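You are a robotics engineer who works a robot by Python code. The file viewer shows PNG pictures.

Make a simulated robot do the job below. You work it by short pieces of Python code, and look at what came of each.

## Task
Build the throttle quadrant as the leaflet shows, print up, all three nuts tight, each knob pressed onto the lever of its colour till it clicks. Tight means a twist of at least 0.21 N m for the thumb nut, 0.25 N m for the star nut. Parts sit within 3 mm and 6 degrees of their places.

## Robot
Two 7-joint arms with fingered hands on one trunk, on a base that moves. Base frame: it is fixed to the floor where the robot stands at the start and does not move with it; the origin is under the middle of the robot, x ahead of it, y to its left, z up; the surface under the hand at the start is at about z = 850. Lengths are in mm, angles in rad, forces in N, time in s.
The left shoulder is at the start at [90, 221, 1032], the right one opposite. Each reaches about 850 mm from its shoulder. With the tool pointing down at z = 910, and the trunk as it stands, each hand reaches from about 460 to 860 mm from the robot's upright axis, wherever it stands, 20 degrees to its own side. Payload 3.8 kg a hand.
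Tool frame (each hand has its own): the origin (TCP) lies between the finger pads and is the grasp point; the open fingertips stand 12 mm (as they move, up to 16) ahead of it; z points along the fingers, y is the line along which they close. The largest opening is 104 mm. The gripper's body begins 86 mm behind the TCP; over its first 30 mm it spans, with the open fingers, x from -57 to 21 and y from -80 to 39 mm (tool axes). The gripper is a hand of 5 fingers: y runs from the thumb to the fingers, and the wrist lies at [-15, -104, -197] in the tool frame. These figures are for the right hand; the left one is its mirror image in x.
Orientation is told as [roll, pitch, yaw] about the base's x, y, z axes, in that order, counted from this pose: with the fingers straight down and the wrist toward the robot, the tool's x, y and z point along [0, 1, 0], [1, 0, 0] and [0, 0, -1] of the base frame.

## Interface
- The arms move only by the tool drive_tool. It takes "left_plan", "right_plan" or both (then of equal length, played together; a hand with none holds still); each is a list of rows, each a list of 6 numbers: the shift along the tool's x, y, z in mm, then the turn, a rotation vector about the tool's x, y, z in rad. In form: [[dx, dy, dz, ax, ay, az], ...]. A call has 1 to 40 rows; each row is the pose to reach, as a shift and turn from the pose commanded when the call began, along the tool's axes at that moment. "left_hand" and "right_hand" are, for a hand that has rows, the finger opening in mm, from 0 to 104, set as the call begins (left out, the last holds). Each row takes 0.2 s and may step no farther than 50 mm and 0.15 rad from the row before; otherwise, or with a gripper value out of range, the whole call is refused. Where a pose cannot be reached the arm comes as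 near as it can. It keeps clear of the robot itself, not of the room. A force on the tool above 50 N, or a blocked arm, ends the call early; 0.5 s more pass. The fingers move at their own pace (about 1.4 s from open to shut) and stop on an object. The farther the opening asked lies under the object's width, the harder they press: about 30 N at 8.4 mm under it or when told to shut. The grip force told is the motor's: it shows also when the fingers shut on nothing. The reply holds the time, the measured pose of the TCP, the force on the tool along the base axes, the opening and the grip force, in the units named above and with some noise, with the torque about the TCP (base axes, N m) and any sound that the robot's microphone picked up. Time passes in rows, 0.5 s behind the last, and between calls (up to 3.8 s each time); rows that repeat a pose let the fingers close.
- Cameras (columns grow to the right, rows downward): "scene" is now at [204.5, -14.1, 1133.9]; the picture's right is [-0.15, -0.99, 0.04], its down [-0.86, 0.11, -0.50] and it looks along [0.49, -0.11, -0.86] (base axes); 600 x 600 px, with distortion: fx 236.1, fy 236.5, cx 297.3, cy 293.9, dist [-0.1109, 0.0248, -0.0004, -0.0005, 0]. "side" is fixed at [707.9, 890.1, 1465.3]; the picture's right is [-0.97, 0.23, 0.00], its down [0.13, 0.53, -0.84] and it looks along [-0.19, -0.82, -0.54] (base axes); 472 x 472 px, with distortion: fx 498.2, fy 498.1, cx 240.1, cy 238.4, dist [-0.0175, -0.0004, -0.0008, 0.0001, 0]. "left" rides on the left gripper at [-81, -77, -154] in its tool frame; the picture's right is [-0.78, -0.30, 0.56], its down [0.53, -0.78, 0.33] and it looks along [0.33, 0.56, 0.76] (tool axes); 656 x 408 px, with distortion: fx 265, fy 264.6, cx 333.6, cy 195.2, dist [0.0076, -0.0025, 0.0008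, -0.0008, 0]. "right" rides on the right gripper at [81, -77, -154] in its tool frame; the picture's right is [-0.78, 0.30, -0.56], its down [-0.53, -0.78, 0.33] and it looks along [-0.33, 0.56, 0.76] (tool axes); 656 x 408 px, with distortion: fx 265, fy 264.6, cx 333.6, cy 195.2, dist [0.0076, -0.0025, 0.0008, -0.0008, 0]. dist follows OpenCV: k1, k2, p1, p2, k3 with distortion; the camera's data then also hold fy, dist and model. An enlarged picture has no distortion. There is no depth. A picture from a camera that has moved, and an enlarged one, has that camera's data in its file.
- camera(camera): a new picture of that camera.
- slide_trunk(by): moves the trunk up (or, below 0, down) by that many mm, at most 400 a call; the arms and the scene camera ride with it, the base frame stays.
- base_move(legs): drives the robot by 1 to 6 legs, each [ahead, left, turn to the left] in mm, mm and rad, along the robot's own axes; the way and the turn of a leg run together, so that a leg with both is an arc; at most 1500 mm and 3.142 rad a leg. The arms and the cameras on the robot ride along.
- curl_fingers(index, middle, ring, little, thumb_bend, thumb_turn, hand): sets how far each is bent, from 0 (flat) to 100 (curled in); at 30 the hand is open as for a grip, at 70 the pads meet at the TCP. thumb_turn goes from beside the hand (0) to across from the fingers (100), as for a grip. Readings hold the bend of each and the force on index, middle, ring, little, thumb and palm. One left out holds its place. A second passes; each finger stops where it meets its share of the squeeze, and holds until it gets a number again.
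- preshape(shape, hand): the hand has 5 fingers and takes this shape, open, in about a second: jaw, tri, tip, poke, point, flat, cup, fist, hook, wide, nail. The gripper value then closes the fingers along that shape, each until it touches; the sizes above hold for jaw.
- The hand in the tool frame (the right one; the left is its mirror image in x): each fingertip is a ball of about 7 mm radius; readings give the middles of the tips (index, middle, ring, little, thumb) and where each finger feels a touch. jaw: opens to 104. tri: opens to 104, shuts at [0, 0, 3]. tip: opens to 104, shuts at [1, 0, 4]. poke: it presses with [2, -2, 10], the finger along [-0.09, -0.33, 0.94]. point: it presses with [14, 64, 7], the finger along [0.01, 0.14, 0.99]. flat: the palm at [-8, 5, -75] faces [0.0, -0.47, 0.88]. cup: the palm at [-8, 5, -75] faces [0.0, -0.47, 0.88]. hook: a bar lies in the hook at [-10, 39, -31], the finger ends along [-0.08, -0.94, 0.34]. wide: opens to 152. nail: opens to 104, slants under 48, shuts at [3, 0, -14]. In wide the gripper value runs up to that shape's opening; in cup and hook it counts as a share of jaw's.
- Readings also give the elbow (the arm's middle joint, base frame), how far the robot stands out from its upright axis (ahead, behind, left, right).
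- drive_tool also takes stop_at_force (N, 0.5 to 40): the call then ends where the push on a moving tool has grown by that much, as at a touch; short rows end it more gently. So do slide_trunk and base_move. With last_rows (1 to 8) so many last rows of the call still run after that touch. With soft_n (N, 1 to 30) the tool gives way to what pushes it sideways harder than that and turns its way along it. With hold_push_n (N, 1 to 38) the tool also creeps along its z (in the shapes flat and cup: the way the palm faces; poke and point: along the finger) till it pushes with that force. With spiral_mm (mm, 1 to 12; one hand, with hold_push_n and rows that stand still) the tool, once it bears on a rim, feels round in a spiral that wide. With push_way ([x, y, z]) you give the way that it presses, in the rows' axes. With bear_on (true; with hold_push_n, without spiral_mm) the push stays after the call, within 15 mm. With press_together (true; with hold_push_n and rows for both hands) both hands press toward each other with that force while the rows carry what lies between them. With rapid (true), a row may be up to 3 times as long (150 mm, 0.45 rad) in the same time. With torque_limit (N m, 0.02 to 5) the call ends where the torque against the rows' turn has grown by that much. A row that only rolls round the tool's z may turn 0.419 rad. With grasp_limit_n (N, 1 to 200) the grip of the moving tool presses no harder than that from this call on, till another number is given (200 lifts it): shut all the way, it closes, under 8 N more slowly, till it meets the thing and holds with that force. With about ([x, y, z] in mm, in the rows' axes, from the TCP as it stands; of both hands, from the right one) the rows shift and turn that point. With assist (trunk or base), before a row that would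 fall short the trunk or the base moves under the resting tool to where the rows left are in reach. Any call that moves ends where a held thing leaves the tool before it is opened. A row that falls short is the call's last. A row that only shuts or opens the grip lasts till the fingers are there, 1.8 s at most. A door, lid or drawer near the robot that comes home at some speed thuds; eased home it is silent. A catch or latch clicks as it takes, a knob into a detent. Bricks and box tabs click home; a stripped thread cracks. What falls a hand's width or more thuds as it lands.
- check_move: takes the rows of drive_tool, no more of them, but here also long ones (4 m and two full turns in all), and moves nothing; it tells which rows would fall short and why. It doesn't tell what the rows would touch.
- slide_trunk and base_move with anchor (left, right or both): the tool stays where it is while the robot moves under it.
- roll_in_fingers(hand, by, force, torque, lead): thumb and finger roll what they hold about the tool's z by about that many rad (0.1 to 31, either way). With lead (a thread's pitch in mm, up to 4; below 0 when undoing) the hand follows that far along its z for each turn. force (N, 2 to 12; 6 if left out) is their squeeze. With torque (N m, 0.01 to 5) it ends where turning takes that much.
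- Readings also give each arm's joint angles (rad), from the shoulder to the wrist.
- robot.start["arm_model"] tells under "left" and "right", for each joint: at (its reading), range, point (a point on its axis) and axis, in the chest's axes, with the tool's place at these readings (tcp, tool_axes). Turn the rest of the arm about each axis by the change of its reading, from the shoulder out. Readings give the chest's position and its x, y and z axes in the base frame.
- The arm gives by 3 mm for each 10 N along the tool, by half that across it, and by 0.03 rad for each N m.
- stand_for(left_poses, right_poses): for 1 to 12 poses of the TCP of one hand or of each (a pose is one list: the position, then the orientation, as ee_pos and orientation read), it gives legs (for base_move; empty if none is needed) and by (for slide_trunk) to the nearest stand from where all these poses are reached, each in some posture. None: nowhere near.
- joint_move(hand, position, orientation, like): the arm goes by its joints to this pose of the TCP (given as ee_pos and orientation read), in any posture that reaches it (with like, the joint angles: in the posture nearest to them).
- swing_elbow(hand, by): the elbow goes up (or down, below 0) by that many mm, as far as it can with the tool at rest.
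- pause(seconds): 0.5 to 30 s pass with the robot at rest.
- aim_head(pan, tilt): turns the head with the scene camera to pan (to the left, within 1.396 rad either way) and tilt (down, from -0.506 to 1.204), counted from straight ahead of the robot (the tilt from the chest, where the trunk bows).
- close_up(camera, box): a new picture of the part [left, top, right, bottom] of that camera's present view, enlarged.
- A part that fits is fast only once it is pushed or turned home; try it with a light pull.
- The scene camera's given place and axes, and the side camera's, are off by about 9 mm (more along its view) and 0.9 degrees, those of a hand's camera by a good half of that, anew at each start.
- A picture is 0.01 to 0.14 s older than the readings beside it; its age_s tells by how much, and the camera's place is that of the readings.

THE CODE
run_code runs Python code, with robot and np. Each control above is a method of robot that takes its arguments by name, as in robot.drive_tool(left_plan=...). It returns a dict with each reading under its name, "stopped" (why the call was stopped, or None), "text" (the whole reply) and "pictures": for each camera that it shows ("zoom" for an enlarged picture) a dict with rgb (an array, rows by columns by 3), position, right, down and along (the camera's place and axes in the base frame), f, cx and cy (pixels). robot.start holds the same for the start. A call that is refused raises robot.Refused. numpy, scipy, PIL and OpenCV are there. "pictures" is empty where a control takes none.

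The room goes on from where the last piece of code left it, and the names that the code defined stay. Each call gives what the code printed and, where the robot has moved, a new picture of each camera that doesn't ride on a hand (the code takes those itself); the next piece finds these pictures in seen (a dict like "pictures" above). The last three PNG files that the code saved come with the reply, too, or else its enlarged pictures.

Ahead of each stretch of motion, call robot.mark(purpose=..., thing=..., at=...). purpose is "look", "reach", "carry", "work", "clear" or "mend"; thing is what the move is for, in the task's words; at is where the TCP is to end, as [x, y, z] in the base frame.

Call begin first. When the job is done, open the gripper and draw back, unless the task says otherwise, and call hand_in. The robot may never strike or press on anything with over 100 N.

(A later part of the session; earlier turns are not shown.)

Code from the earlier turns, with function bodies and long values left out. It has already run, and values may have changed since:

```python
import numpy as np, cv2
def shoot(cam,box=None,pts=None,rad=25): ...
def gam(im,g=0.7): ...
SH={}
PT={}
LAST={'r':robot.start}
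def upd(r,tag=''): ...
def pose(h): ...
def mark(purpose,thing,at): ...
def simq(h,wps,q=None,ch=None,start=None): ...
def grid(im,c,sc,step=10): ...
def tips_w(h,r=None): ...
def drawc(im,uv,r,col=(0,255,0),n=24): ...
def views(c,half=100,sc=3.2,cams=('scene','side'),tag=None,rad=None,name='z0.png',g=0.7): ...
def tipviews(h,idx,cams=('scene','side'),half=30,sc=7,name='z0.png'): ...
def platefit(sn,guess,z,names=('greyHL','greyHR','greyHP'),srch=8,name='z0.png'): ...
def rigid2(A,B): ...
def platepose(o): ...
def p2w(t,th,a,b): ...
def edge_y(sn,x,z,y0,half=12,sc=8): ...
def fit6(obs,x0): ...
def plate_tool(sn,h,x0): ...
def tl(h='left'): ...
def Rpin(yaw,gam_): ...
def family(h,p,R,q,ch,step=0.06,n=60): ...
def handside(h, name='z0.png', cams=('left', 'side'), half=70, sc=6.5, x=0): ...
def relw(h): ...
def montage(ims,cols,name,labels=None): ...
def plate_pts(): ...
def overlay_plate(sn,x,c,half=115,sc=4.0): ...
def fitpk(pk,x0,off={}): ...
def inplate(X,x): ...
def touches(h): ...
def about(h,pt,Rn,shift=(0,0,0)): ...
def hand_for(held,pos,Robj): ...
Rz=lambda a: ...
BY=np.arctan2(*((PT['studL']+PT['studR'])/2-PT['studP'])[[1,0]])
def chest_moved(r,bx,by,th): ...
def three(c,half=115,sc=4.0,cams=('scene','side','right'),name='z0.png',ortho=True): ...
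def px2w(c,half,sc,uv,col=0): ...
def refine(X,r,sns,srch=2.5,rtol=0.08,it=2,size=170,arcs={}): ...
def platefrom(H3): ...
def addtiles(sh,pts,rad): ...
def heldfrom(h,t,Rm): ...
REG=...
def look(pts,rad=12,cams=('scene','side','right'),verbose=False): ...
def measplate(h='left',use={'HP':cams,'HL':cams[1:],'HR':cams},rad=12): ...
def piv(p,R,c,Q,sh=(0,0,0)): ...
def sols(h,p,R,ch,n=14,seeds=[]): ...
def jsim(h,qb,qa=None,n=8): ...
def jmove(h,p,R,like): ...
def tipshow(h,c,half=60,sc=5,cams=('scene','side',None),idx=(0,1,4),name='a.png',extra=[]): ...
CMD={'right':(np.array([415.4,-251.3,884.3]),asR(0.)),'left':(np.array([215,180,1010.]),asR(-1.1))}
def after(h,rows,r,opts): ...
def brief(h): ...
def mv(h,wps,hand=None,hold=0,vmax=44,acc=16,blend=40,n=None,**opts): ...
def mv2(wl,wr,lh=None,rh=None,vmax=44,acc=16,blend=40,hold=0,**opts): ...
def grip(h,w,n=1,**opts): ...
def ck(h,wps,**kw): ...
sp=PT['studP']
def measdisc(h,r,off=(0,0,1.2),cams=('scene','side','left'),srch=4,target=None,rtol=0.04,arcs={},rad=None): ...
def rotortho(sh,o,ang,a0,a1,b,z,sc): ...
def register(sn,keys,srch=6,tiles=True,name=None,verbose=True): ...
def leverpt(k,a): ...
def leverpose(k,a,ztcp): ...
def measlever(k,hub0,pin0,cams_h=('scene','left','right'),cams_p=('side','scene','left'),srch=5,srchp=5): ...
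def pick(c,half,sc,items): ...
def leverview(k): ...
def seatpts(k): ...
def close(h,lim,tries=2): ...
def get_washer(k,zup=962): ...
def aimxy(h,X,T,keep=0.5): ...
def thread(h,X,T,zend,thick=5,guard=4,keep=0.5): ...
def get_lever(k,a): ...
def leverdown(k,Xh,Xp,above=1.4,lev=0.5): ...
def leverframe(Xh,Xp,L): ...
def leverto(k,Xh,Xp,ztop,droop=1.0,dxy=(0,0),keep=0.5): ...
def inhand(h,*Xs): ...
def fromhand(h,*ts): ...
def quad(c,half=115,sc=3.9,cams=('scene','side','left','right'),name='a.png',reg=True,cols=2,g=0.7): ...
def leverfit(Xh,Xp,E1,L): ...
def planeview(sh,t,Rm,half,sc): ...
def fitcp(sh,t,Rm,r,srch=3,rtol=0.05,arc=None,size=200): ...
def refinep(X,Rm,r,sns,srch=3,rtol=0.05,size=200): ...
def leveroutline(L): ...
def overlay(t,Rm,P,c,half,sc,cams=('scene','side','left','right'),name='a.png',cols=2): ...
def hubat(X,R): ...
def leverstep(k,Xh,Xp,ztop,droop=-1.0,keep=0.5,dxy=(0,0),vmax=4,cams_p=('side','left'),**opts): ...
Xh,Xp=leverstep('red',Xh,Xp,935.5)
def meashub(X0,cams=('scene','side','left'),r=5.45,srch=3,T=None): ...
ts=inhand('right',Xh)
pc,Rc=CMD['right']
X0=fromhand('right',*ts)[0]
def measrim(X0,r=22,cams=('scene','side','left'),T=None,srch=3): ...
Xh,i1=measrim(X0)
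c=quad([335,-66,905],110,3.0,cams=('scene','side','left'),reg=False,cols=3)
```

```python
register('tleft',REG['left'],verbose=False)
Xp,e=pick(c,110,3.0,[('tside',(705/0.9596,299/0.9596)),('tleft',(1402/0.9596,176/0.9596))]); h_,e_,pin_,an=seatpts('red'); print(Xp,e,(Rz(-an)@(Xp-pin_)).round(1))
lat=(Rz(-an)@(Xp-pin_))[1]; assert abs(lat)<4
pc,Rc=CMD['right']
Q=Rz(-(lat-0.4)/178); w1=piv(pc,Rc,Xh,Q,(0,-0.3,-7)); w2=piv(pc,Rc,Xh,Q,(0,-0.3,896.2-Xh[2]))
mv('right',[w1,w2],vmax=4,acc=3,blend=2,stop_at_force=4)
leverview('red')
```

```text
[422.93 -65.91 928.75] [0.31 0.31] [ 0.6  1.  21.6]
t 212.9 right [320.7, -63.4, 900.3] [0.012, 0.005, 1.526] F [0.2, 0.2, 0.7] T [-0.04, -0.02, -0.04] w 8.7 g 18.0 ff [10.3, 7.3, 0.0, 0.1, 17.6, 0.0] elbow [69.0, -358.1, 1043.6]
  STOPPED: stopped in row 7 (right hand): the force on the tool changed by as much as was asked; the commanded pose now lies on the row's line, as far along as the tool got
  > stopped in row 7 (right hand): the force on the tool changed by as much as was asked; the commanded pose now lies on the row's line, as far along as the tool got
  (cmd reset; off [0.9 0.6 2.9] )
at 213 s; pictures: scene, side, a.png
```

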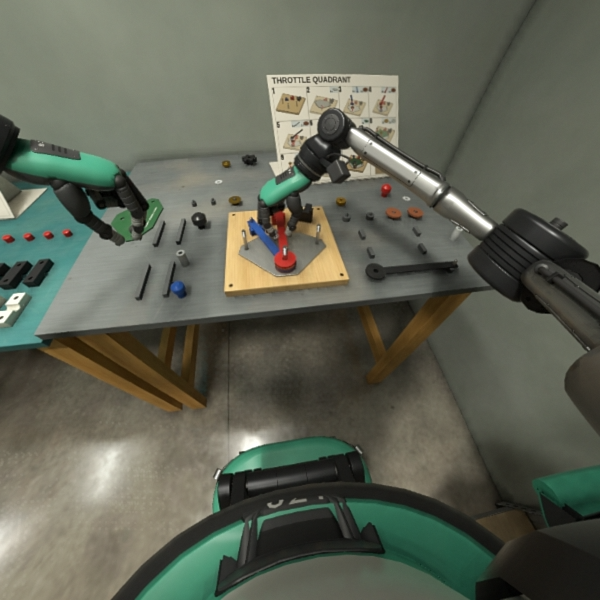

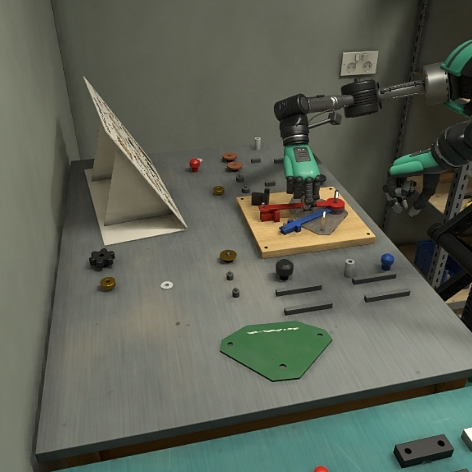

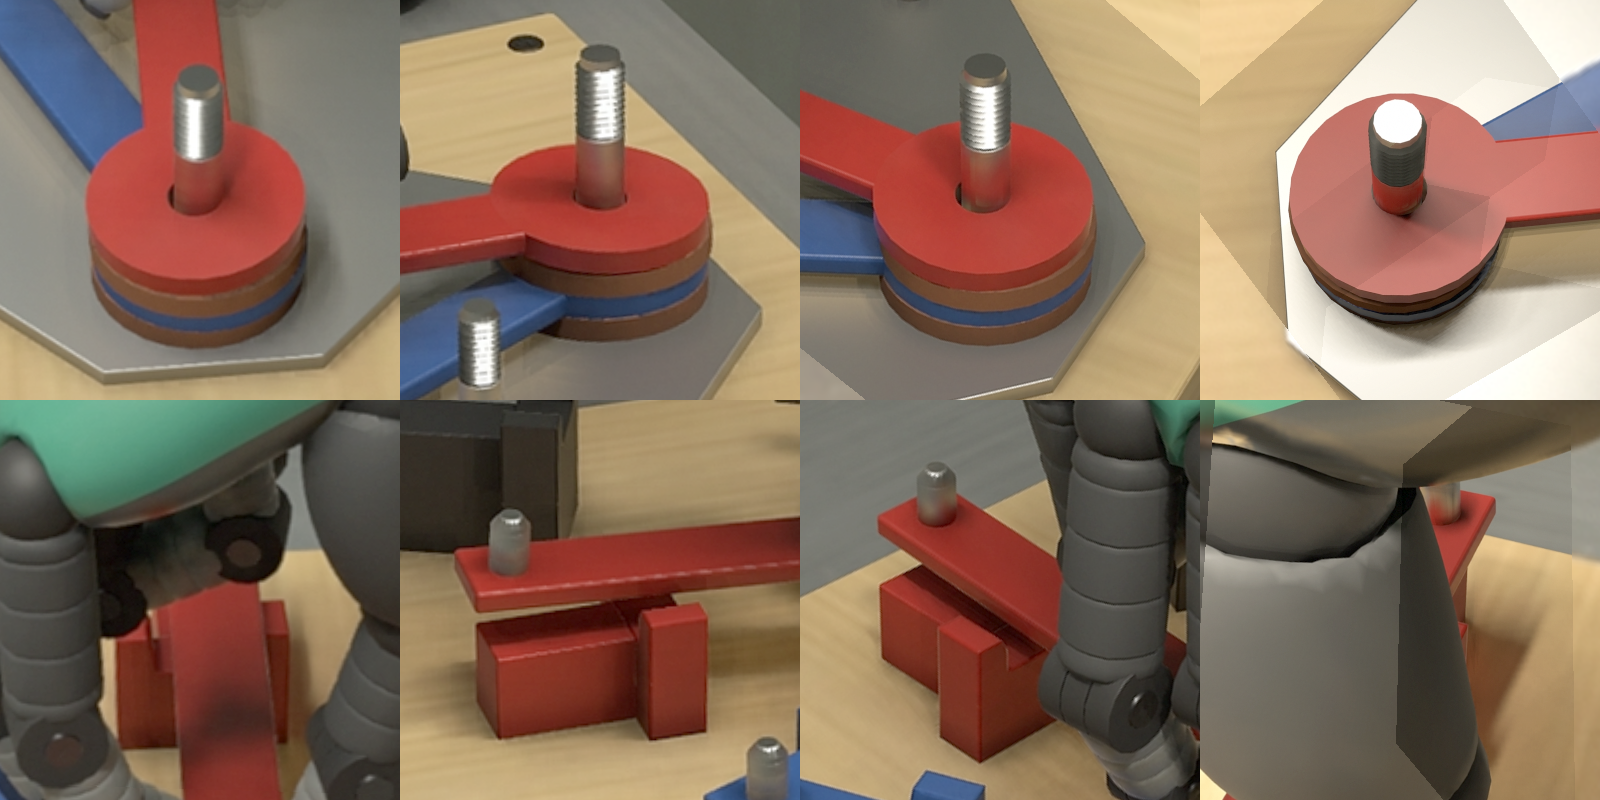

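```python
register('tleft',REG['left'],verbose=False); register('tscene',REG['scene'],verbose=False)
Xp,e=pick(e_,40,5,[('tside',(511,514)),('tleft',(936,467))]); print(Xp,e,(Rz(-an)@(Xp-pin_)).round(1))
zz=895.1+(Xp[2]-12-895.1)*149/178
ims=[rotortho(SH[s],sp,an,125,190,28,zz,8) for s in ['tscene','tside','tleft','tright']]
montage(ims,4,'a.png'); print(zz)
```

```text
[422.74 -66.48 917.9 ] [0.04 0.04] [ 0.4  0.4 10.8]
904.1425262403837
at 213 s; pictures: a.png
```

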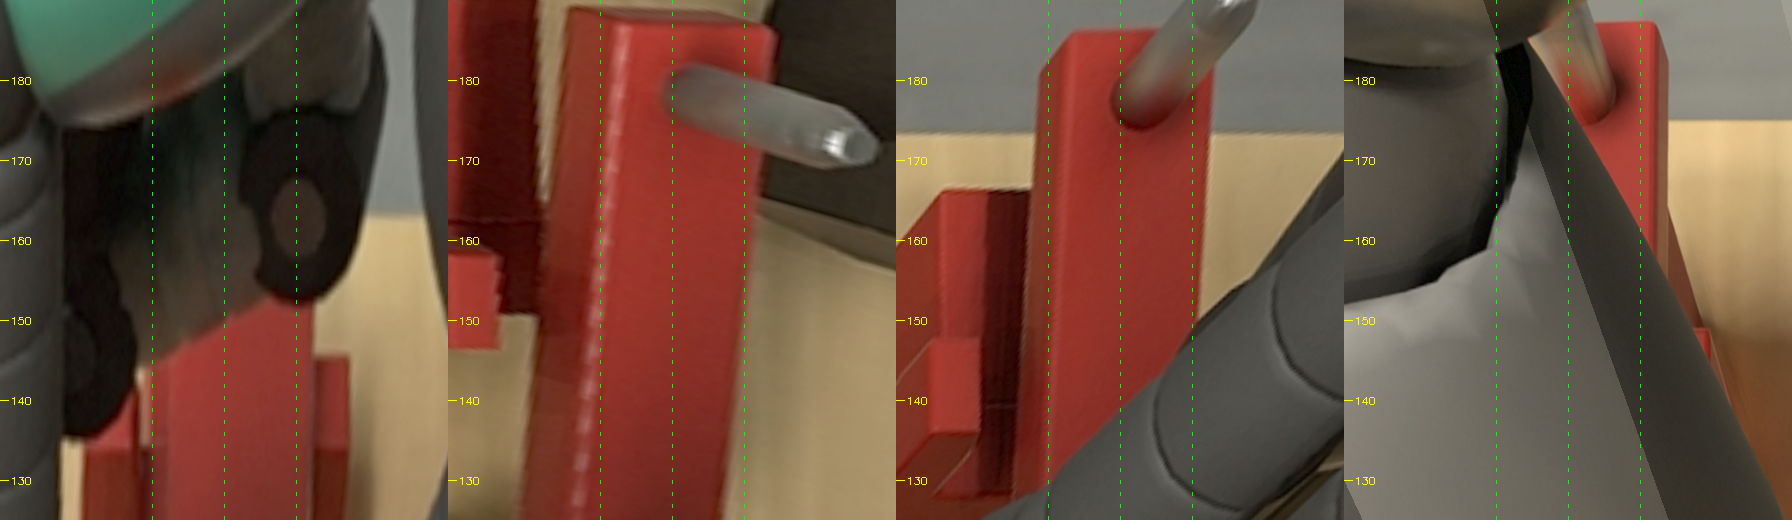

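```python
pc,Rc=CMD['right']
Q=Rz(2.2/149); w1=piv(pc,Rc,sp,Q,(-0.3,0,0)); w2=piv(pc,Rc,sp,Q,(-0.3,0,-2.5))
mv('right',[w1,w2],vmax=2,acc=2,blend=0.3,stop_at_force=4)
leverview('red')
```

```text
t 214.3 right [319.8, -62.5, 899.2] [0.01, 0.001, 1.535] F [0.2, 0.2, 3.8] T [-0.02, -0.04, -0.02] w 8.7 g 17.7 ff [10.1, 7.3, 0.1, 0.0, 18.4, 0.0] elbow [69.7, -356.4, 1044.3]
  off cmd [-0.6 -0.2  1.4] [ 0.23 -0.12 -0.33]
at 214 s; pictures: scene, side, a.png
```

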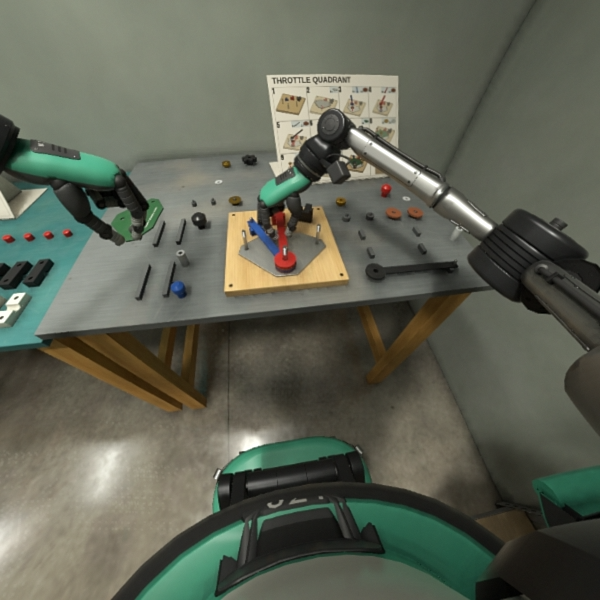

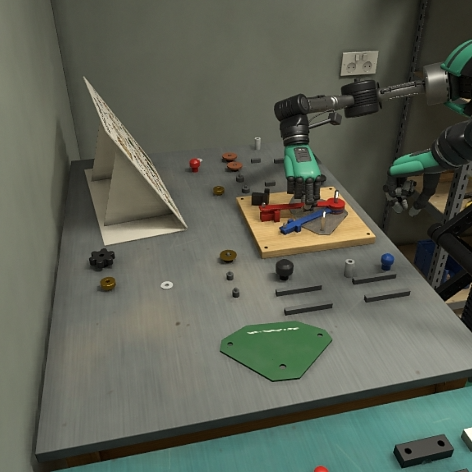

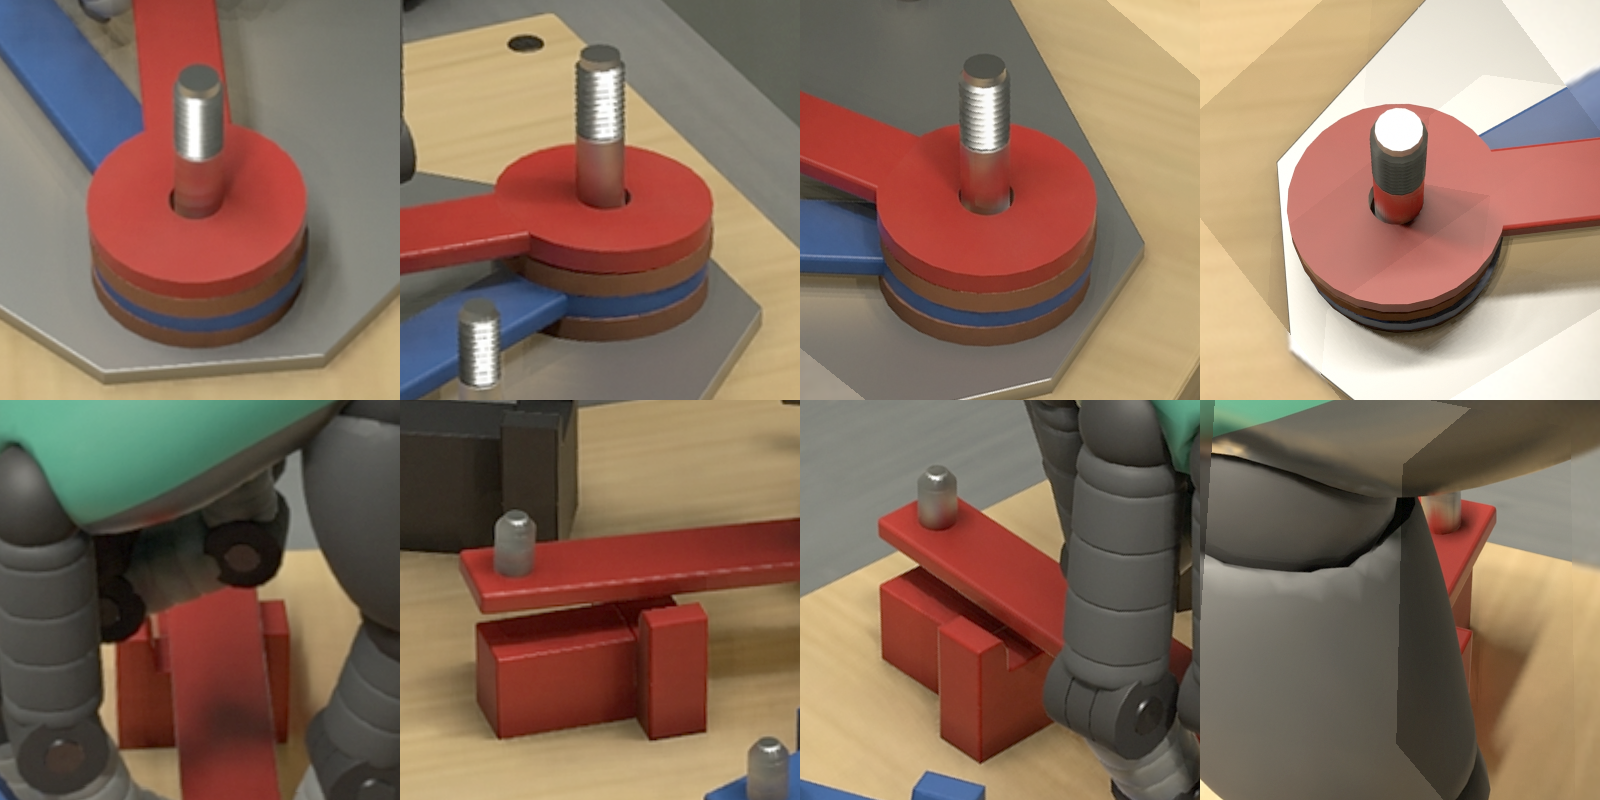

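```python
pc,Rc=CMD['right']
Q=Rz(2.6/149); w1=piv(pc,Rc,sp,Rz(1.0/149),(0,0,1.2)); w2=piv(pc,Rc,sp,Q,(0,0,0.7))
mv('right',[w1,w2],vmax=2,acc=2,blend=0.3,hold=1)
leverview('red')
```

```text
t 215.3 right [319.5, -61.8, 898.8] [0.013, 0.005, 1.559] F [0.2, -0.1, 0.0] T [-0.03, -0.02, -0.03] w 8.6 g 18.0 ff [10.4, 6.7, 0.1, 0.0, 17.2, 0.0] elbow [68.5, -351.5, 1043.7]
  off cmd [-0.8 -0.9  0.3] [0.   0.06 0.04]
at 215 s; pictures: scene, side, a.png
```

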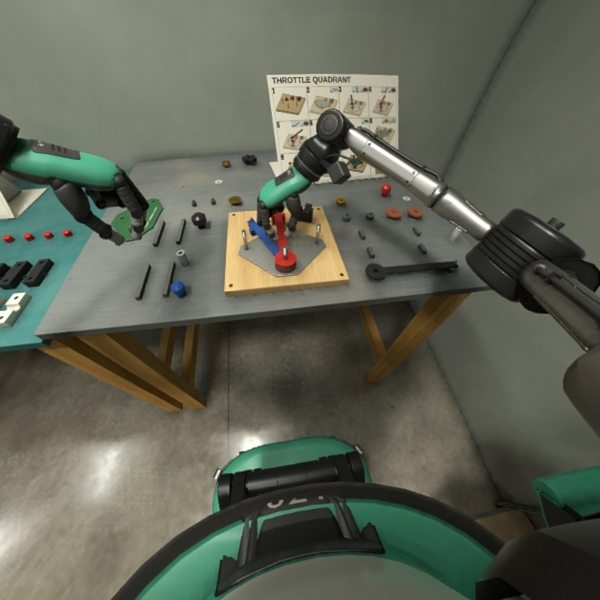

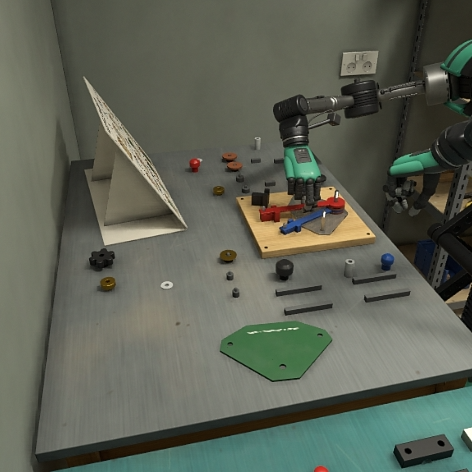

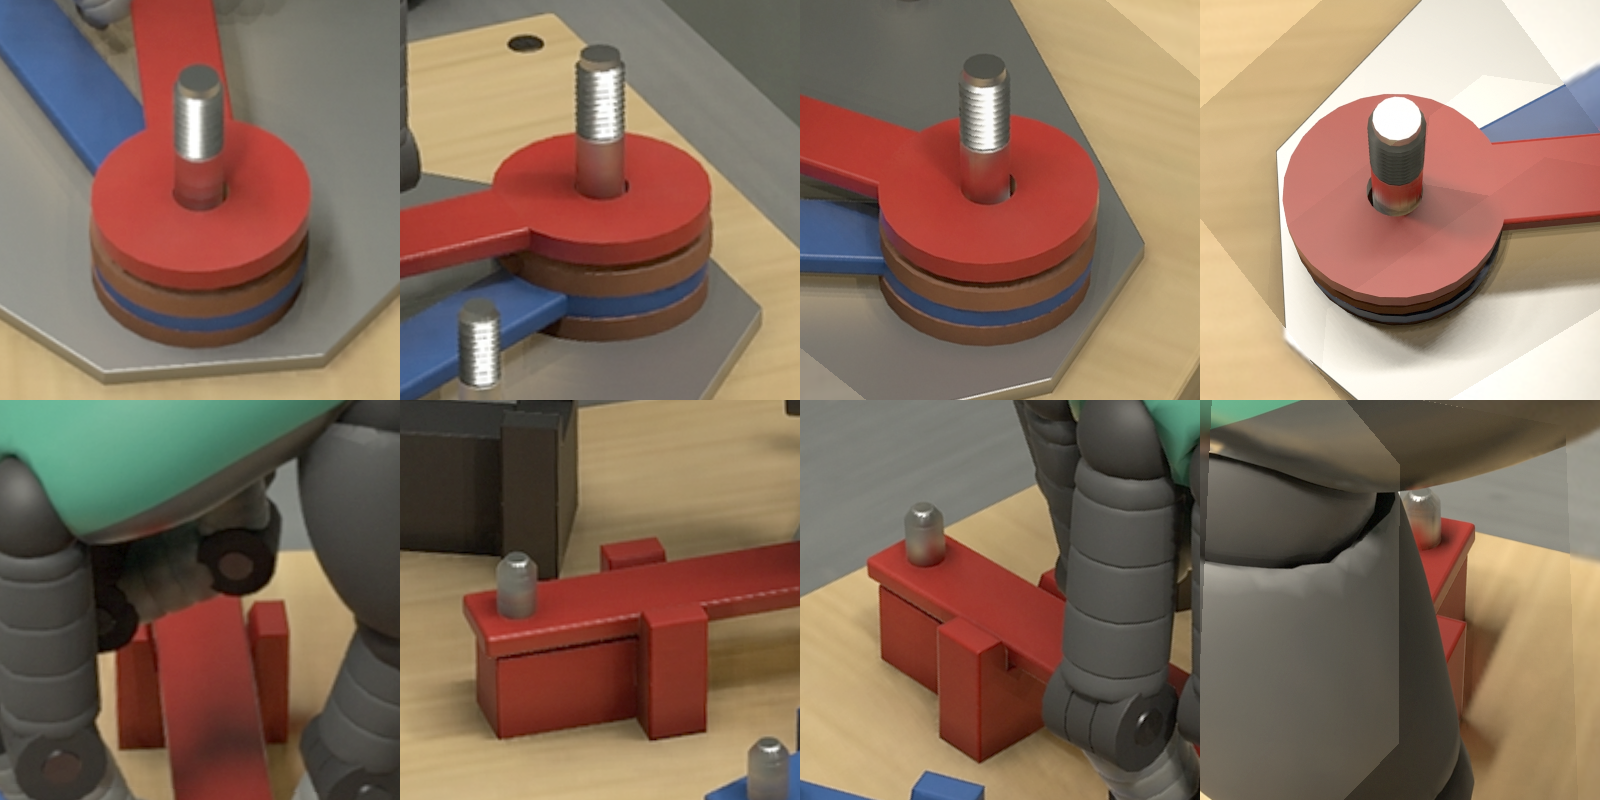

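```python
p,R=CMD['right']
mark('clear','red lever',p+[0,0,60])
grip('right',54)
def close(h,lim,tries=2,minff=None):
    r=grip(h,0,n=1,grasp_limit_n=lim)
    for i in range(tries):
        if r[h+'_finger forces'][4]>(minff or 0.5*lim): break
        r=upd(robot.drive_tool(**{h+'_plan':[[0.]*6]})); brief(h); print('   tips',r[h+'_fingertips'],'touch',r.get(h+'_touch'))
    return r
X=get_washer('brown3')
h_,e_,pin_,an=seatpts('red')
ims=[gam(shoot(cam,pts=[Y],rad=40).facing(Y,40,5)[0]) for cam in('side','left') for Y in(h_,e_)]; montage(ims,4,'b.png')
```

```text
t 216.9 right [319.7, -61.7, 899.3] [0.013, 0.005, 1.559] F [-0.11, -0.2, -0.27] T [-0.03, 0.03, 0.0] w 53.9 g 0.0 ff [0.0, 0.0, 0.0, 0.1, 0.0, 0.1] elbow [68.5, -351.5, 1043.7]
  off cmd [-0.6 -0.8  0.8] [0.   0.06 0.04]
   tips [[7.8, 34.2, 3.5], [-7.0, 34.5, 5.1], [-24.9, -6.7, -56.1], [-37.5, -7.6, -62.8], [-0.3, -35.1, 3.0]] touch None
t 221.0 right [416.9, -389.3, 868.0] [0.0, 0.002, 0.0] F [0.3, 0.2, -0.3] T [-0.01, 0.01, 0.01] w 53.4 g 0.1 ff [0.0, 0.0, 0.1, 0.0, 0.1, 0.0] elbow [-9.6, -471.8, 1055.9]
  off cmd [-0.4 -1.7 -0.6] [-0.    0.11 -0.  ]
t 222.5 right [416.9, -389.5, 868.2] [-0.002, 0.0, 0.0] F [0.23, -0.07, 0.31] T [-0.05, 0.0, -0.02] w 34.8 g 15.1 ff [6.3, 7.0, 0.0, 0.0, 12.1, 0.0] elbow [-12.9, -469.4, 1059.1]
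  off cmd [-0.4 -1.9 -0.4] [-0.11  0.   -0.  ]
   tips [[8.6, 24.1, 4.8], [-8.9, 21.9, 4.1], [-25.1, -6.6, -60.0], [-36.2, -8.2, -64.9], [1.6, -26.4, 3.7]] touch [[6.7, 20.0, 3.9], [-7.3, 17.4, 4.3], None, None, [1.8, -21.3, 3.0]]
t 225.6 right [246.7, -66.9, 937.1] [0.006, -0.004, 0.501] F [0.3, 0.5, 0.8] T [0.02, 0.03, 0.02] w 33.7 g 15.3 ff [7.6, 5.9, 0.0, 0.1, 12.5, 0.1] elbow [33.3, -425.0, 1056.9]
  off cmd [ 2.  -1.1 -0.9] [ 0.41 -0.04  0.06]
disc [242.68 -62.98 936.86] res [0.06 0.08 0.12] in tool [ 5.37 -1.65  0.26] ('off', array([-1.67,  2.8 ,  8.8 ]))
at 226 s; pictures: scene, side, a.png, b.png
```

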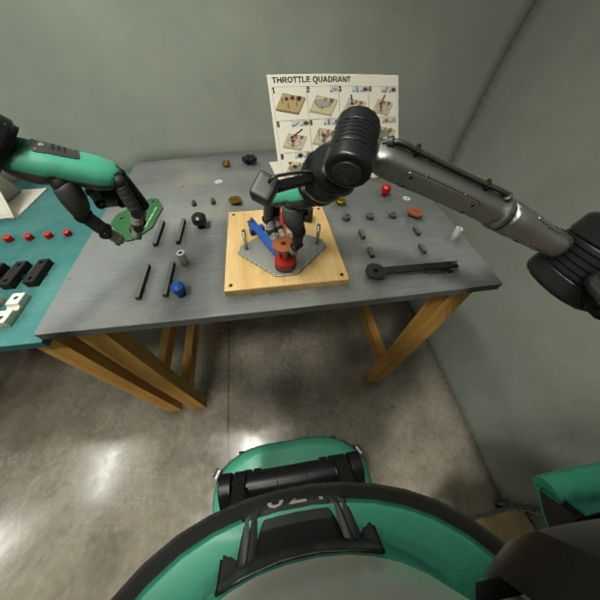

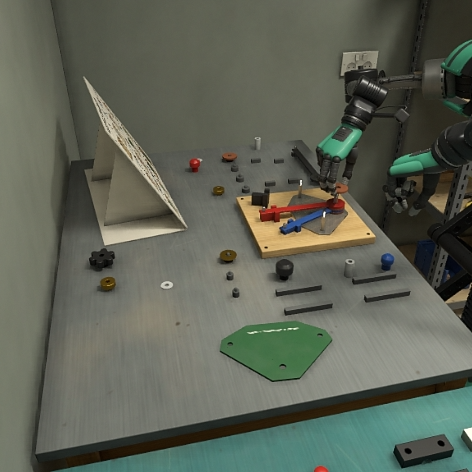

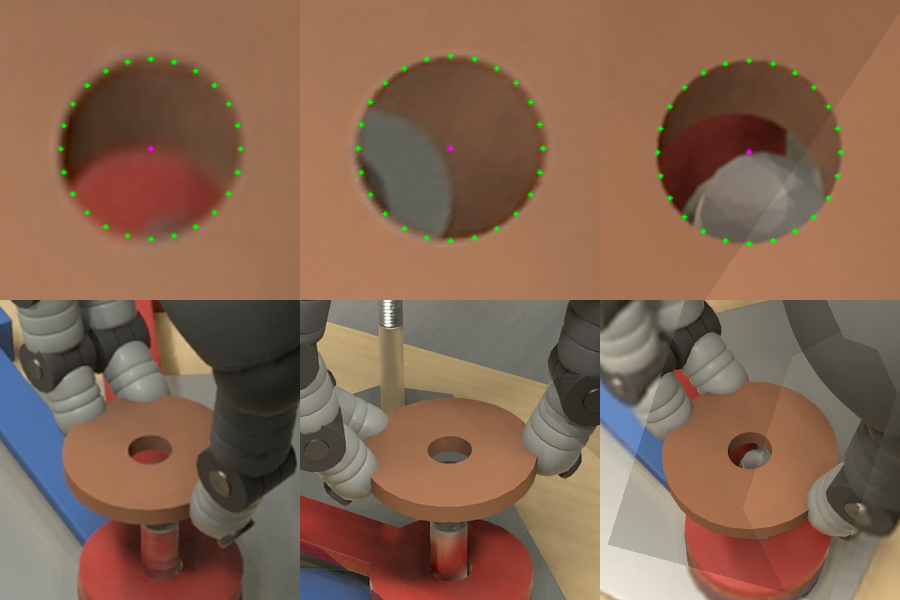

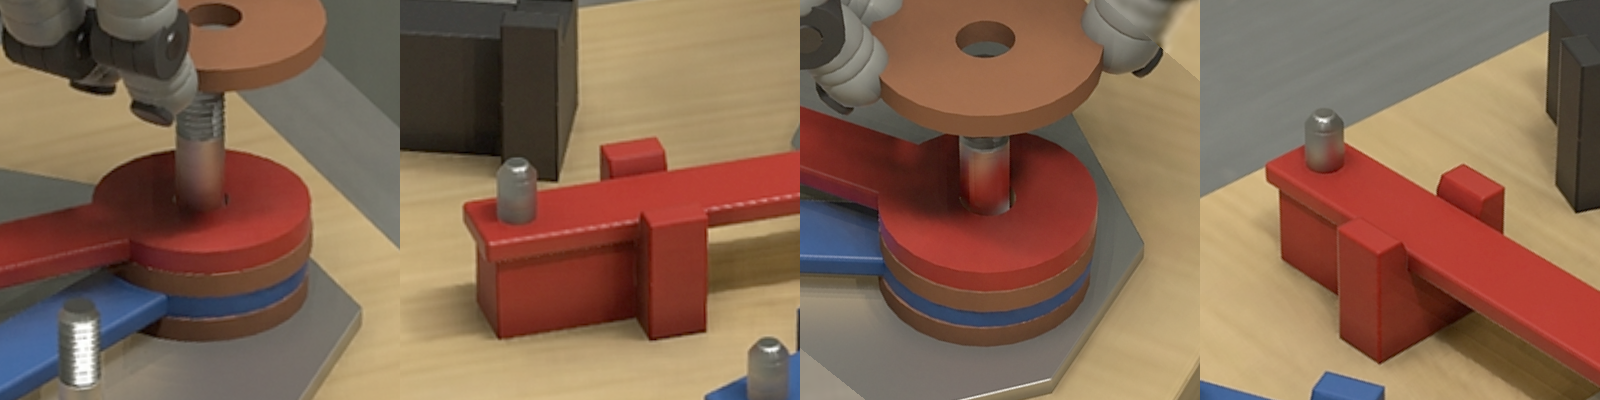

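```python
thread('right',X,sp,907.5,keep=0.7,guard=3)
views(np.r_[sp[:2],pose('right')[0][2]],45,5,cams=('scene','side','left'))
```

```text
t 228.0 right [246.2, -69.4, 917.2] [0.006, -0.004, 0.501] F [1.4, 0.3, 0.7] T [-0.01, -0.02, -0.05] w 33.4 g 14.8 ff [8.0, 7.1, 0.1, 0.0, 12.0, 0.1] elbow [28.5, -428.1, 1050.0]
  STOPPED: stopped in row 10 (right hand): the force on the tool changed by as much as was asked; the commanded pose now lies on the row's line, as far along as the tool got
  > stopped in row 10 (right hand): the force on the tool changed by as much as was asked; the commanded pose now lies on the row's line, as far along as the tool got
  (cmd reset; off [-0.8 -0.5  9.7] )
at 228 s; pictures: scene, side, z0.png
```

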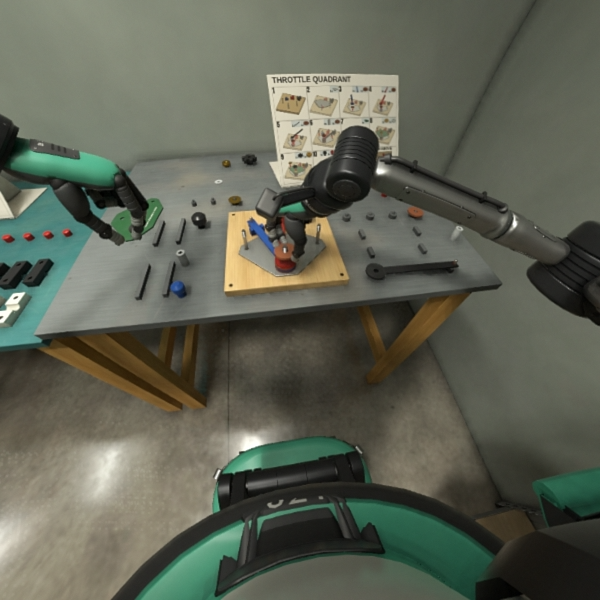

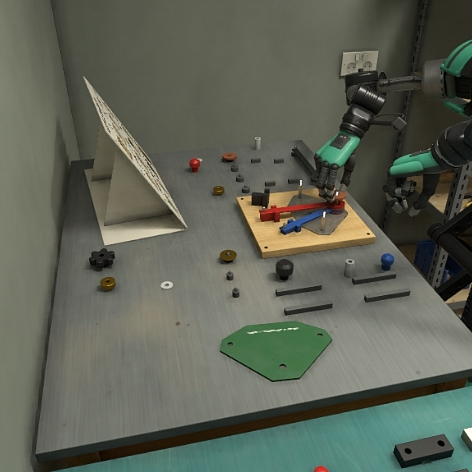

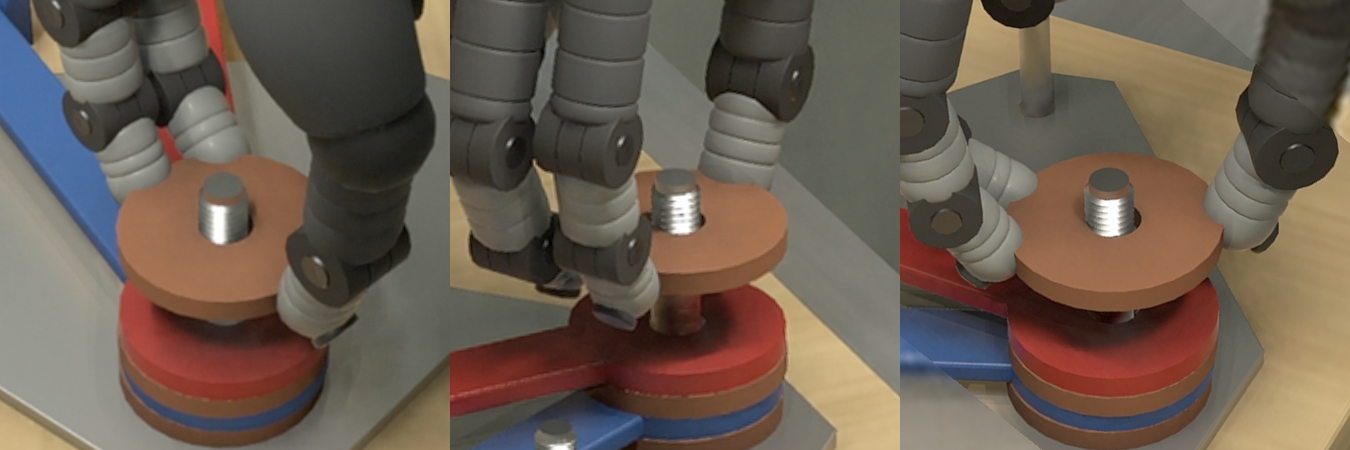

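```python
pc,Rc=CMD['right']
mv('right',[(pc+[1.0,0.8,-0.5],Rc,0.5),(np.r_[pc[:2]+[1.0,0.8],907.5],Rc)],vmax=4,acc=3,blend=0.3,stop_at_force=4)
views(np.r_[sp[:2],pose('right')[0][2]],45,5,cams=('scene','side','left'))
```

```text
t 229.4 right [246.5, -68.2, 914.3] [0.006, -0.003, 0.504] F [0.3, -0.5, 0.1] T [0.04, 0.01, -0.01] w 32.6 g 15.3 ff [8.4, 6.9, 0.0, 0.0, 12.5, 0.0] elbow [29.0, -426.9, 1047.0]
  STOPPED: stopped in row 4 (right hand): the force on the tool changed by as much as was asked; the commanded pose now lies on the row's line, as far along as the tool got
  > stopped in row 4 (right hand): the force on the tool changed by as much as was asked; the commanded pose now lies on the row's line, as far along as the tool got
  (cmd reset; off [-0.7  0.4  6.8] )
at 229 s; pictures: scene, side, z0.png
```

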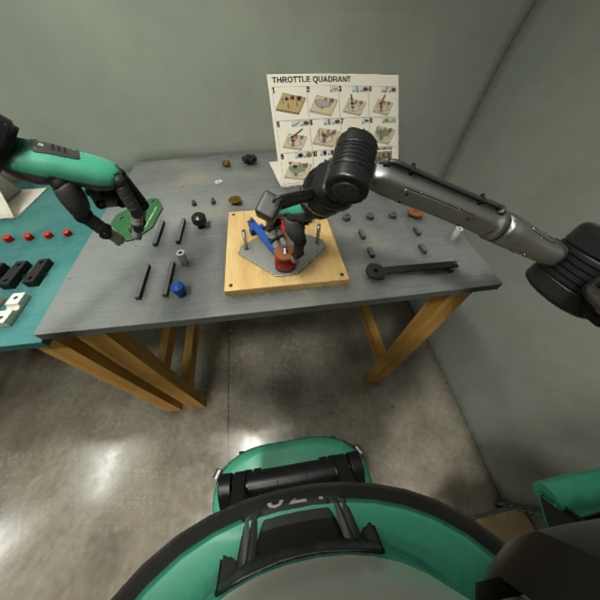

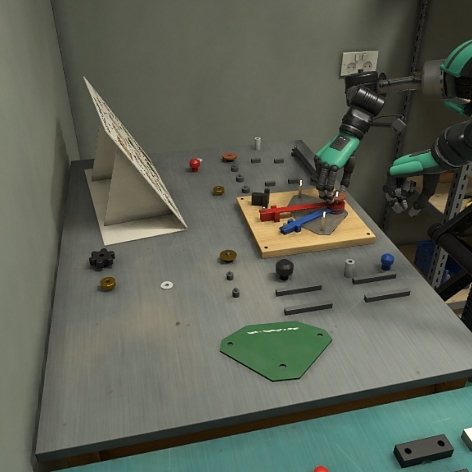

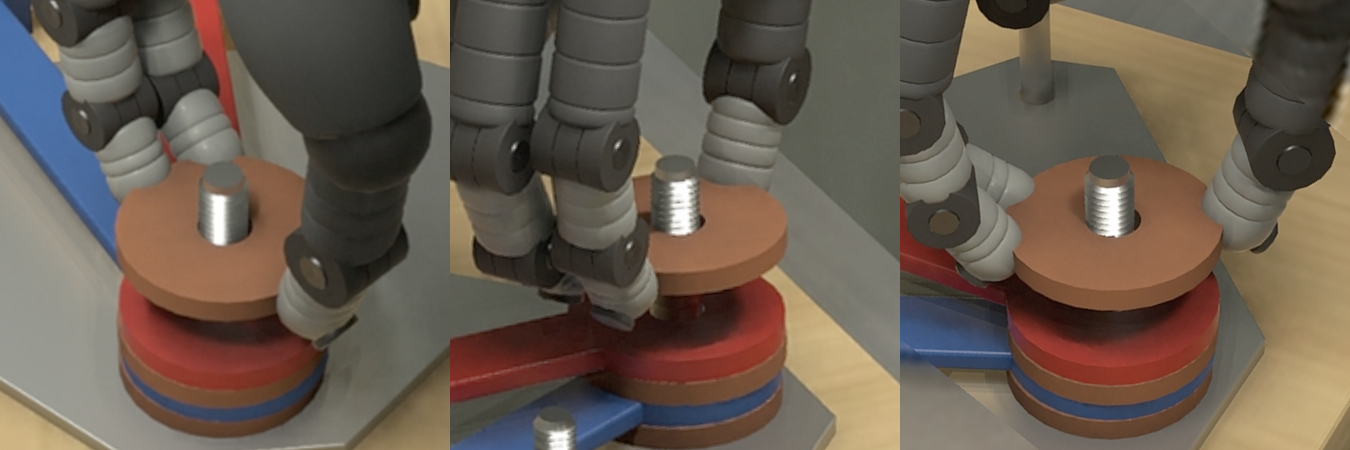

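```python
p,R=CMD['right']
mark('clear','brown washer',[p[0],p[1],950])
grip('right',48)
views(np.r_[sp[:2],905],45,5,cams=('scene','side','left'))
```

```text
t 230.9 right [246.4, -68.4, 914.7] [0.007, -0.001, 0.503] F [0.2, -0.01, -0.07] T [0.0, 0.0, 0.02] w 48.6 g 0.1 ff [0.0, 0.1, 0.0, 0.1, 0.1, 0.0] elbow [30.6, -428.6, 1047.9]
  off cmd [-0.1 -0.2  0.4] [-0.01  0.13 -0.06]
   tips [[8.1, 31.0, 4.4], [-8.1, 31.1, 4.4], [-25.2, -7.1, -55.6], [-37.4, -8.0, -64.5], [-1.0, -31.5, 2.4]] touch None
at 231 s; pictures: scene, side, z0.png
```

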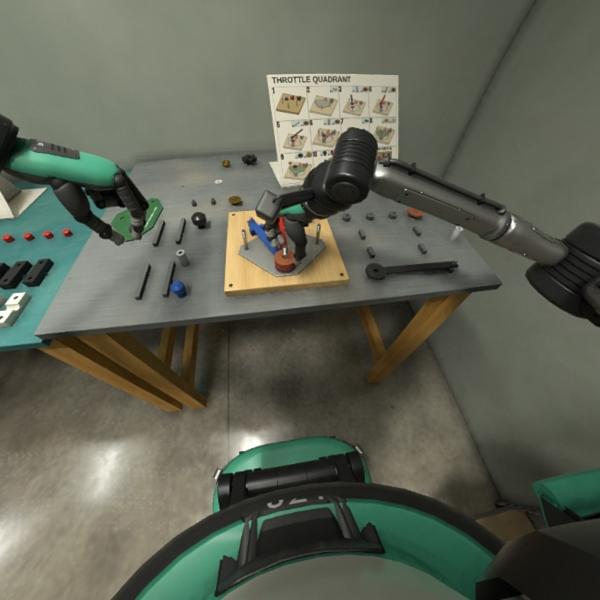

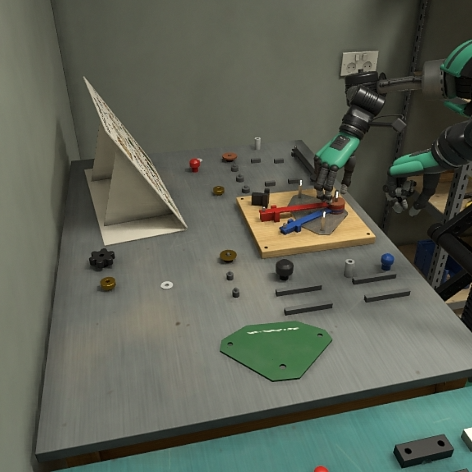

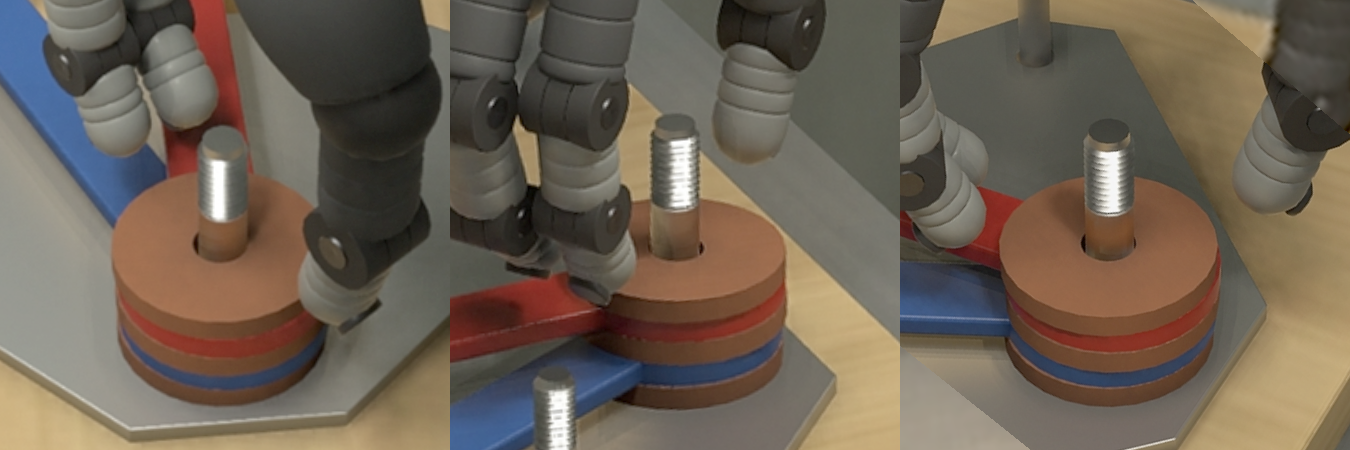

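```python
k='black'; a=81
p,R=CMD['right']; g=leverpt(k,a)+[2.5,0,0]; g[2]=869.3
mark('reach','black lever',g)
mv('right',[(np.r_[p[:2],955],R),(np.r_[g[0]+5,g[1]+40,950],0.05),(g+[0,0,30],BY),(g,BY,0.35)],blend=22)
print(tips_w('right')[[0,1,4]])
REG['scene']=['FL','FR','NL','NR','brass','studL','studR','studP','brown4','washL']; REG['left']=['NL','NR','studL','studR','studP']
_=measrim(np.r_[sp[:2],900.1])
tipshow('right',g,half=50,sc=6)
```

```text
t 233.8 right [213.1, -338.7, 870.3] [-0.001, 0.004, -0.01] F [0.2, 0.1, -0.7] T [0.0, -0.01, 0.02] w 48.6 g 0.0 ff [0.1, 0.1, 0.0, 0.0, 0.0, 0.0] elbow [-159.4, -542.3, 1103.5]
  off cmd [-2.1 -2.2  1. ] [-0.06  0.23 -0.21]
[[ 244.16 -330.91  865.77]
 [ 244.1  -347.11  865.78]
 [ 181.58 -339.39  868.03]]
rim [244.32 -65.19 899.94] [0.08 0.18 0.14] off [ -0.02   0.6  -28.12] vs rigid [-0.   0.6 -0.2]
at 234 s; pictures: scene, side, a.png
```

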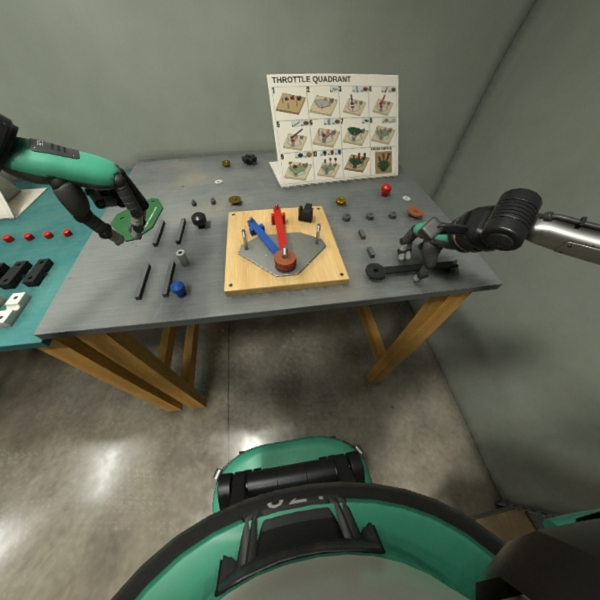

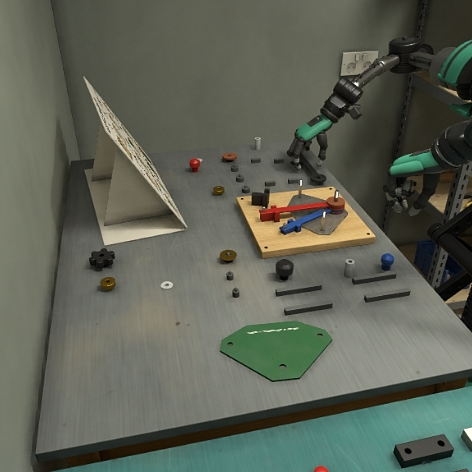

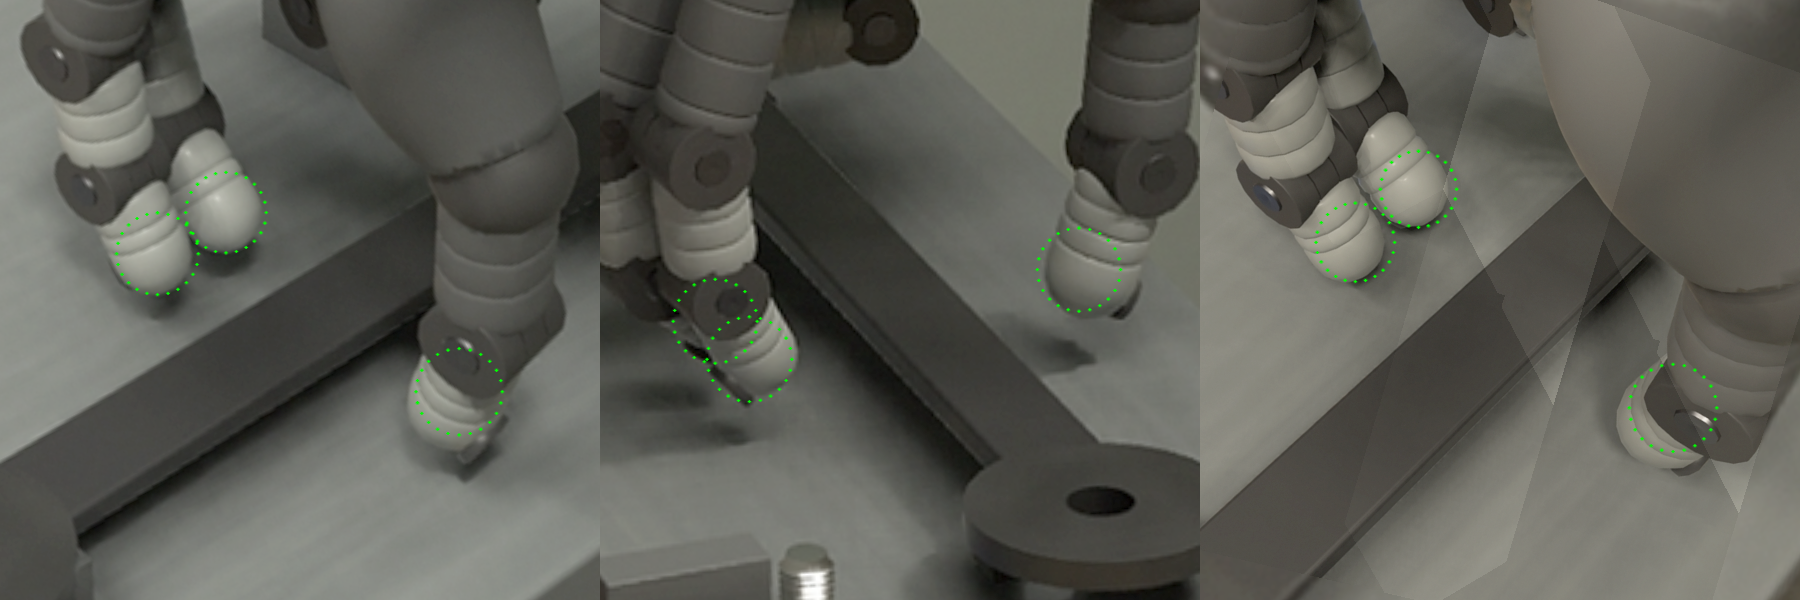

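```python
r=close('right',18)
p,R=pose('right'); look([PT['blackhub']],30,('scene','side'))
Xh,e,ims,_=refine(PT['blackhub']+[-2,0,0],5.45,['tscene','tside'],srch=5); hub_t=R.T@(Xh-p); print('hub',Xh,e,hub_t)
tipshow('right',g,half=50,sc=6)
```

```text
t 235.9 right [212.5, -337.3, 871.4] [-0.001, 0.004, -0.01] F [-0.06, -0.16, 0.05] T [-0.01, 0.01, 0.01] w 13.0 g 17.7 ff [9.0, 8.2, 0.0, 0.1, 17.2, 0.1] elbow [-159.4, -542.3, 1103.5]
  off cmd [-2.7 -0.8  2.1] [-0.06  0.23 -0.21]
   tips [[9.1, 12.8, 4.2], [-8.3, 13.4, 3.2], [-24.6, -6.9, -59.7], [-35.1, -7.3, -65.7], [0.7, -15.9, 1.8]] touch [[9.6, 8.0, 4.4], [-8.9, 8.5, 3.9], None, None, [-0.5, -9.7, 4.2]]
hub [ 212.48 -255.39  868.13] [0.06 0.06] [81.91 -0.82  3.19]
at 236 s; pictures: scene, side, a.png
```

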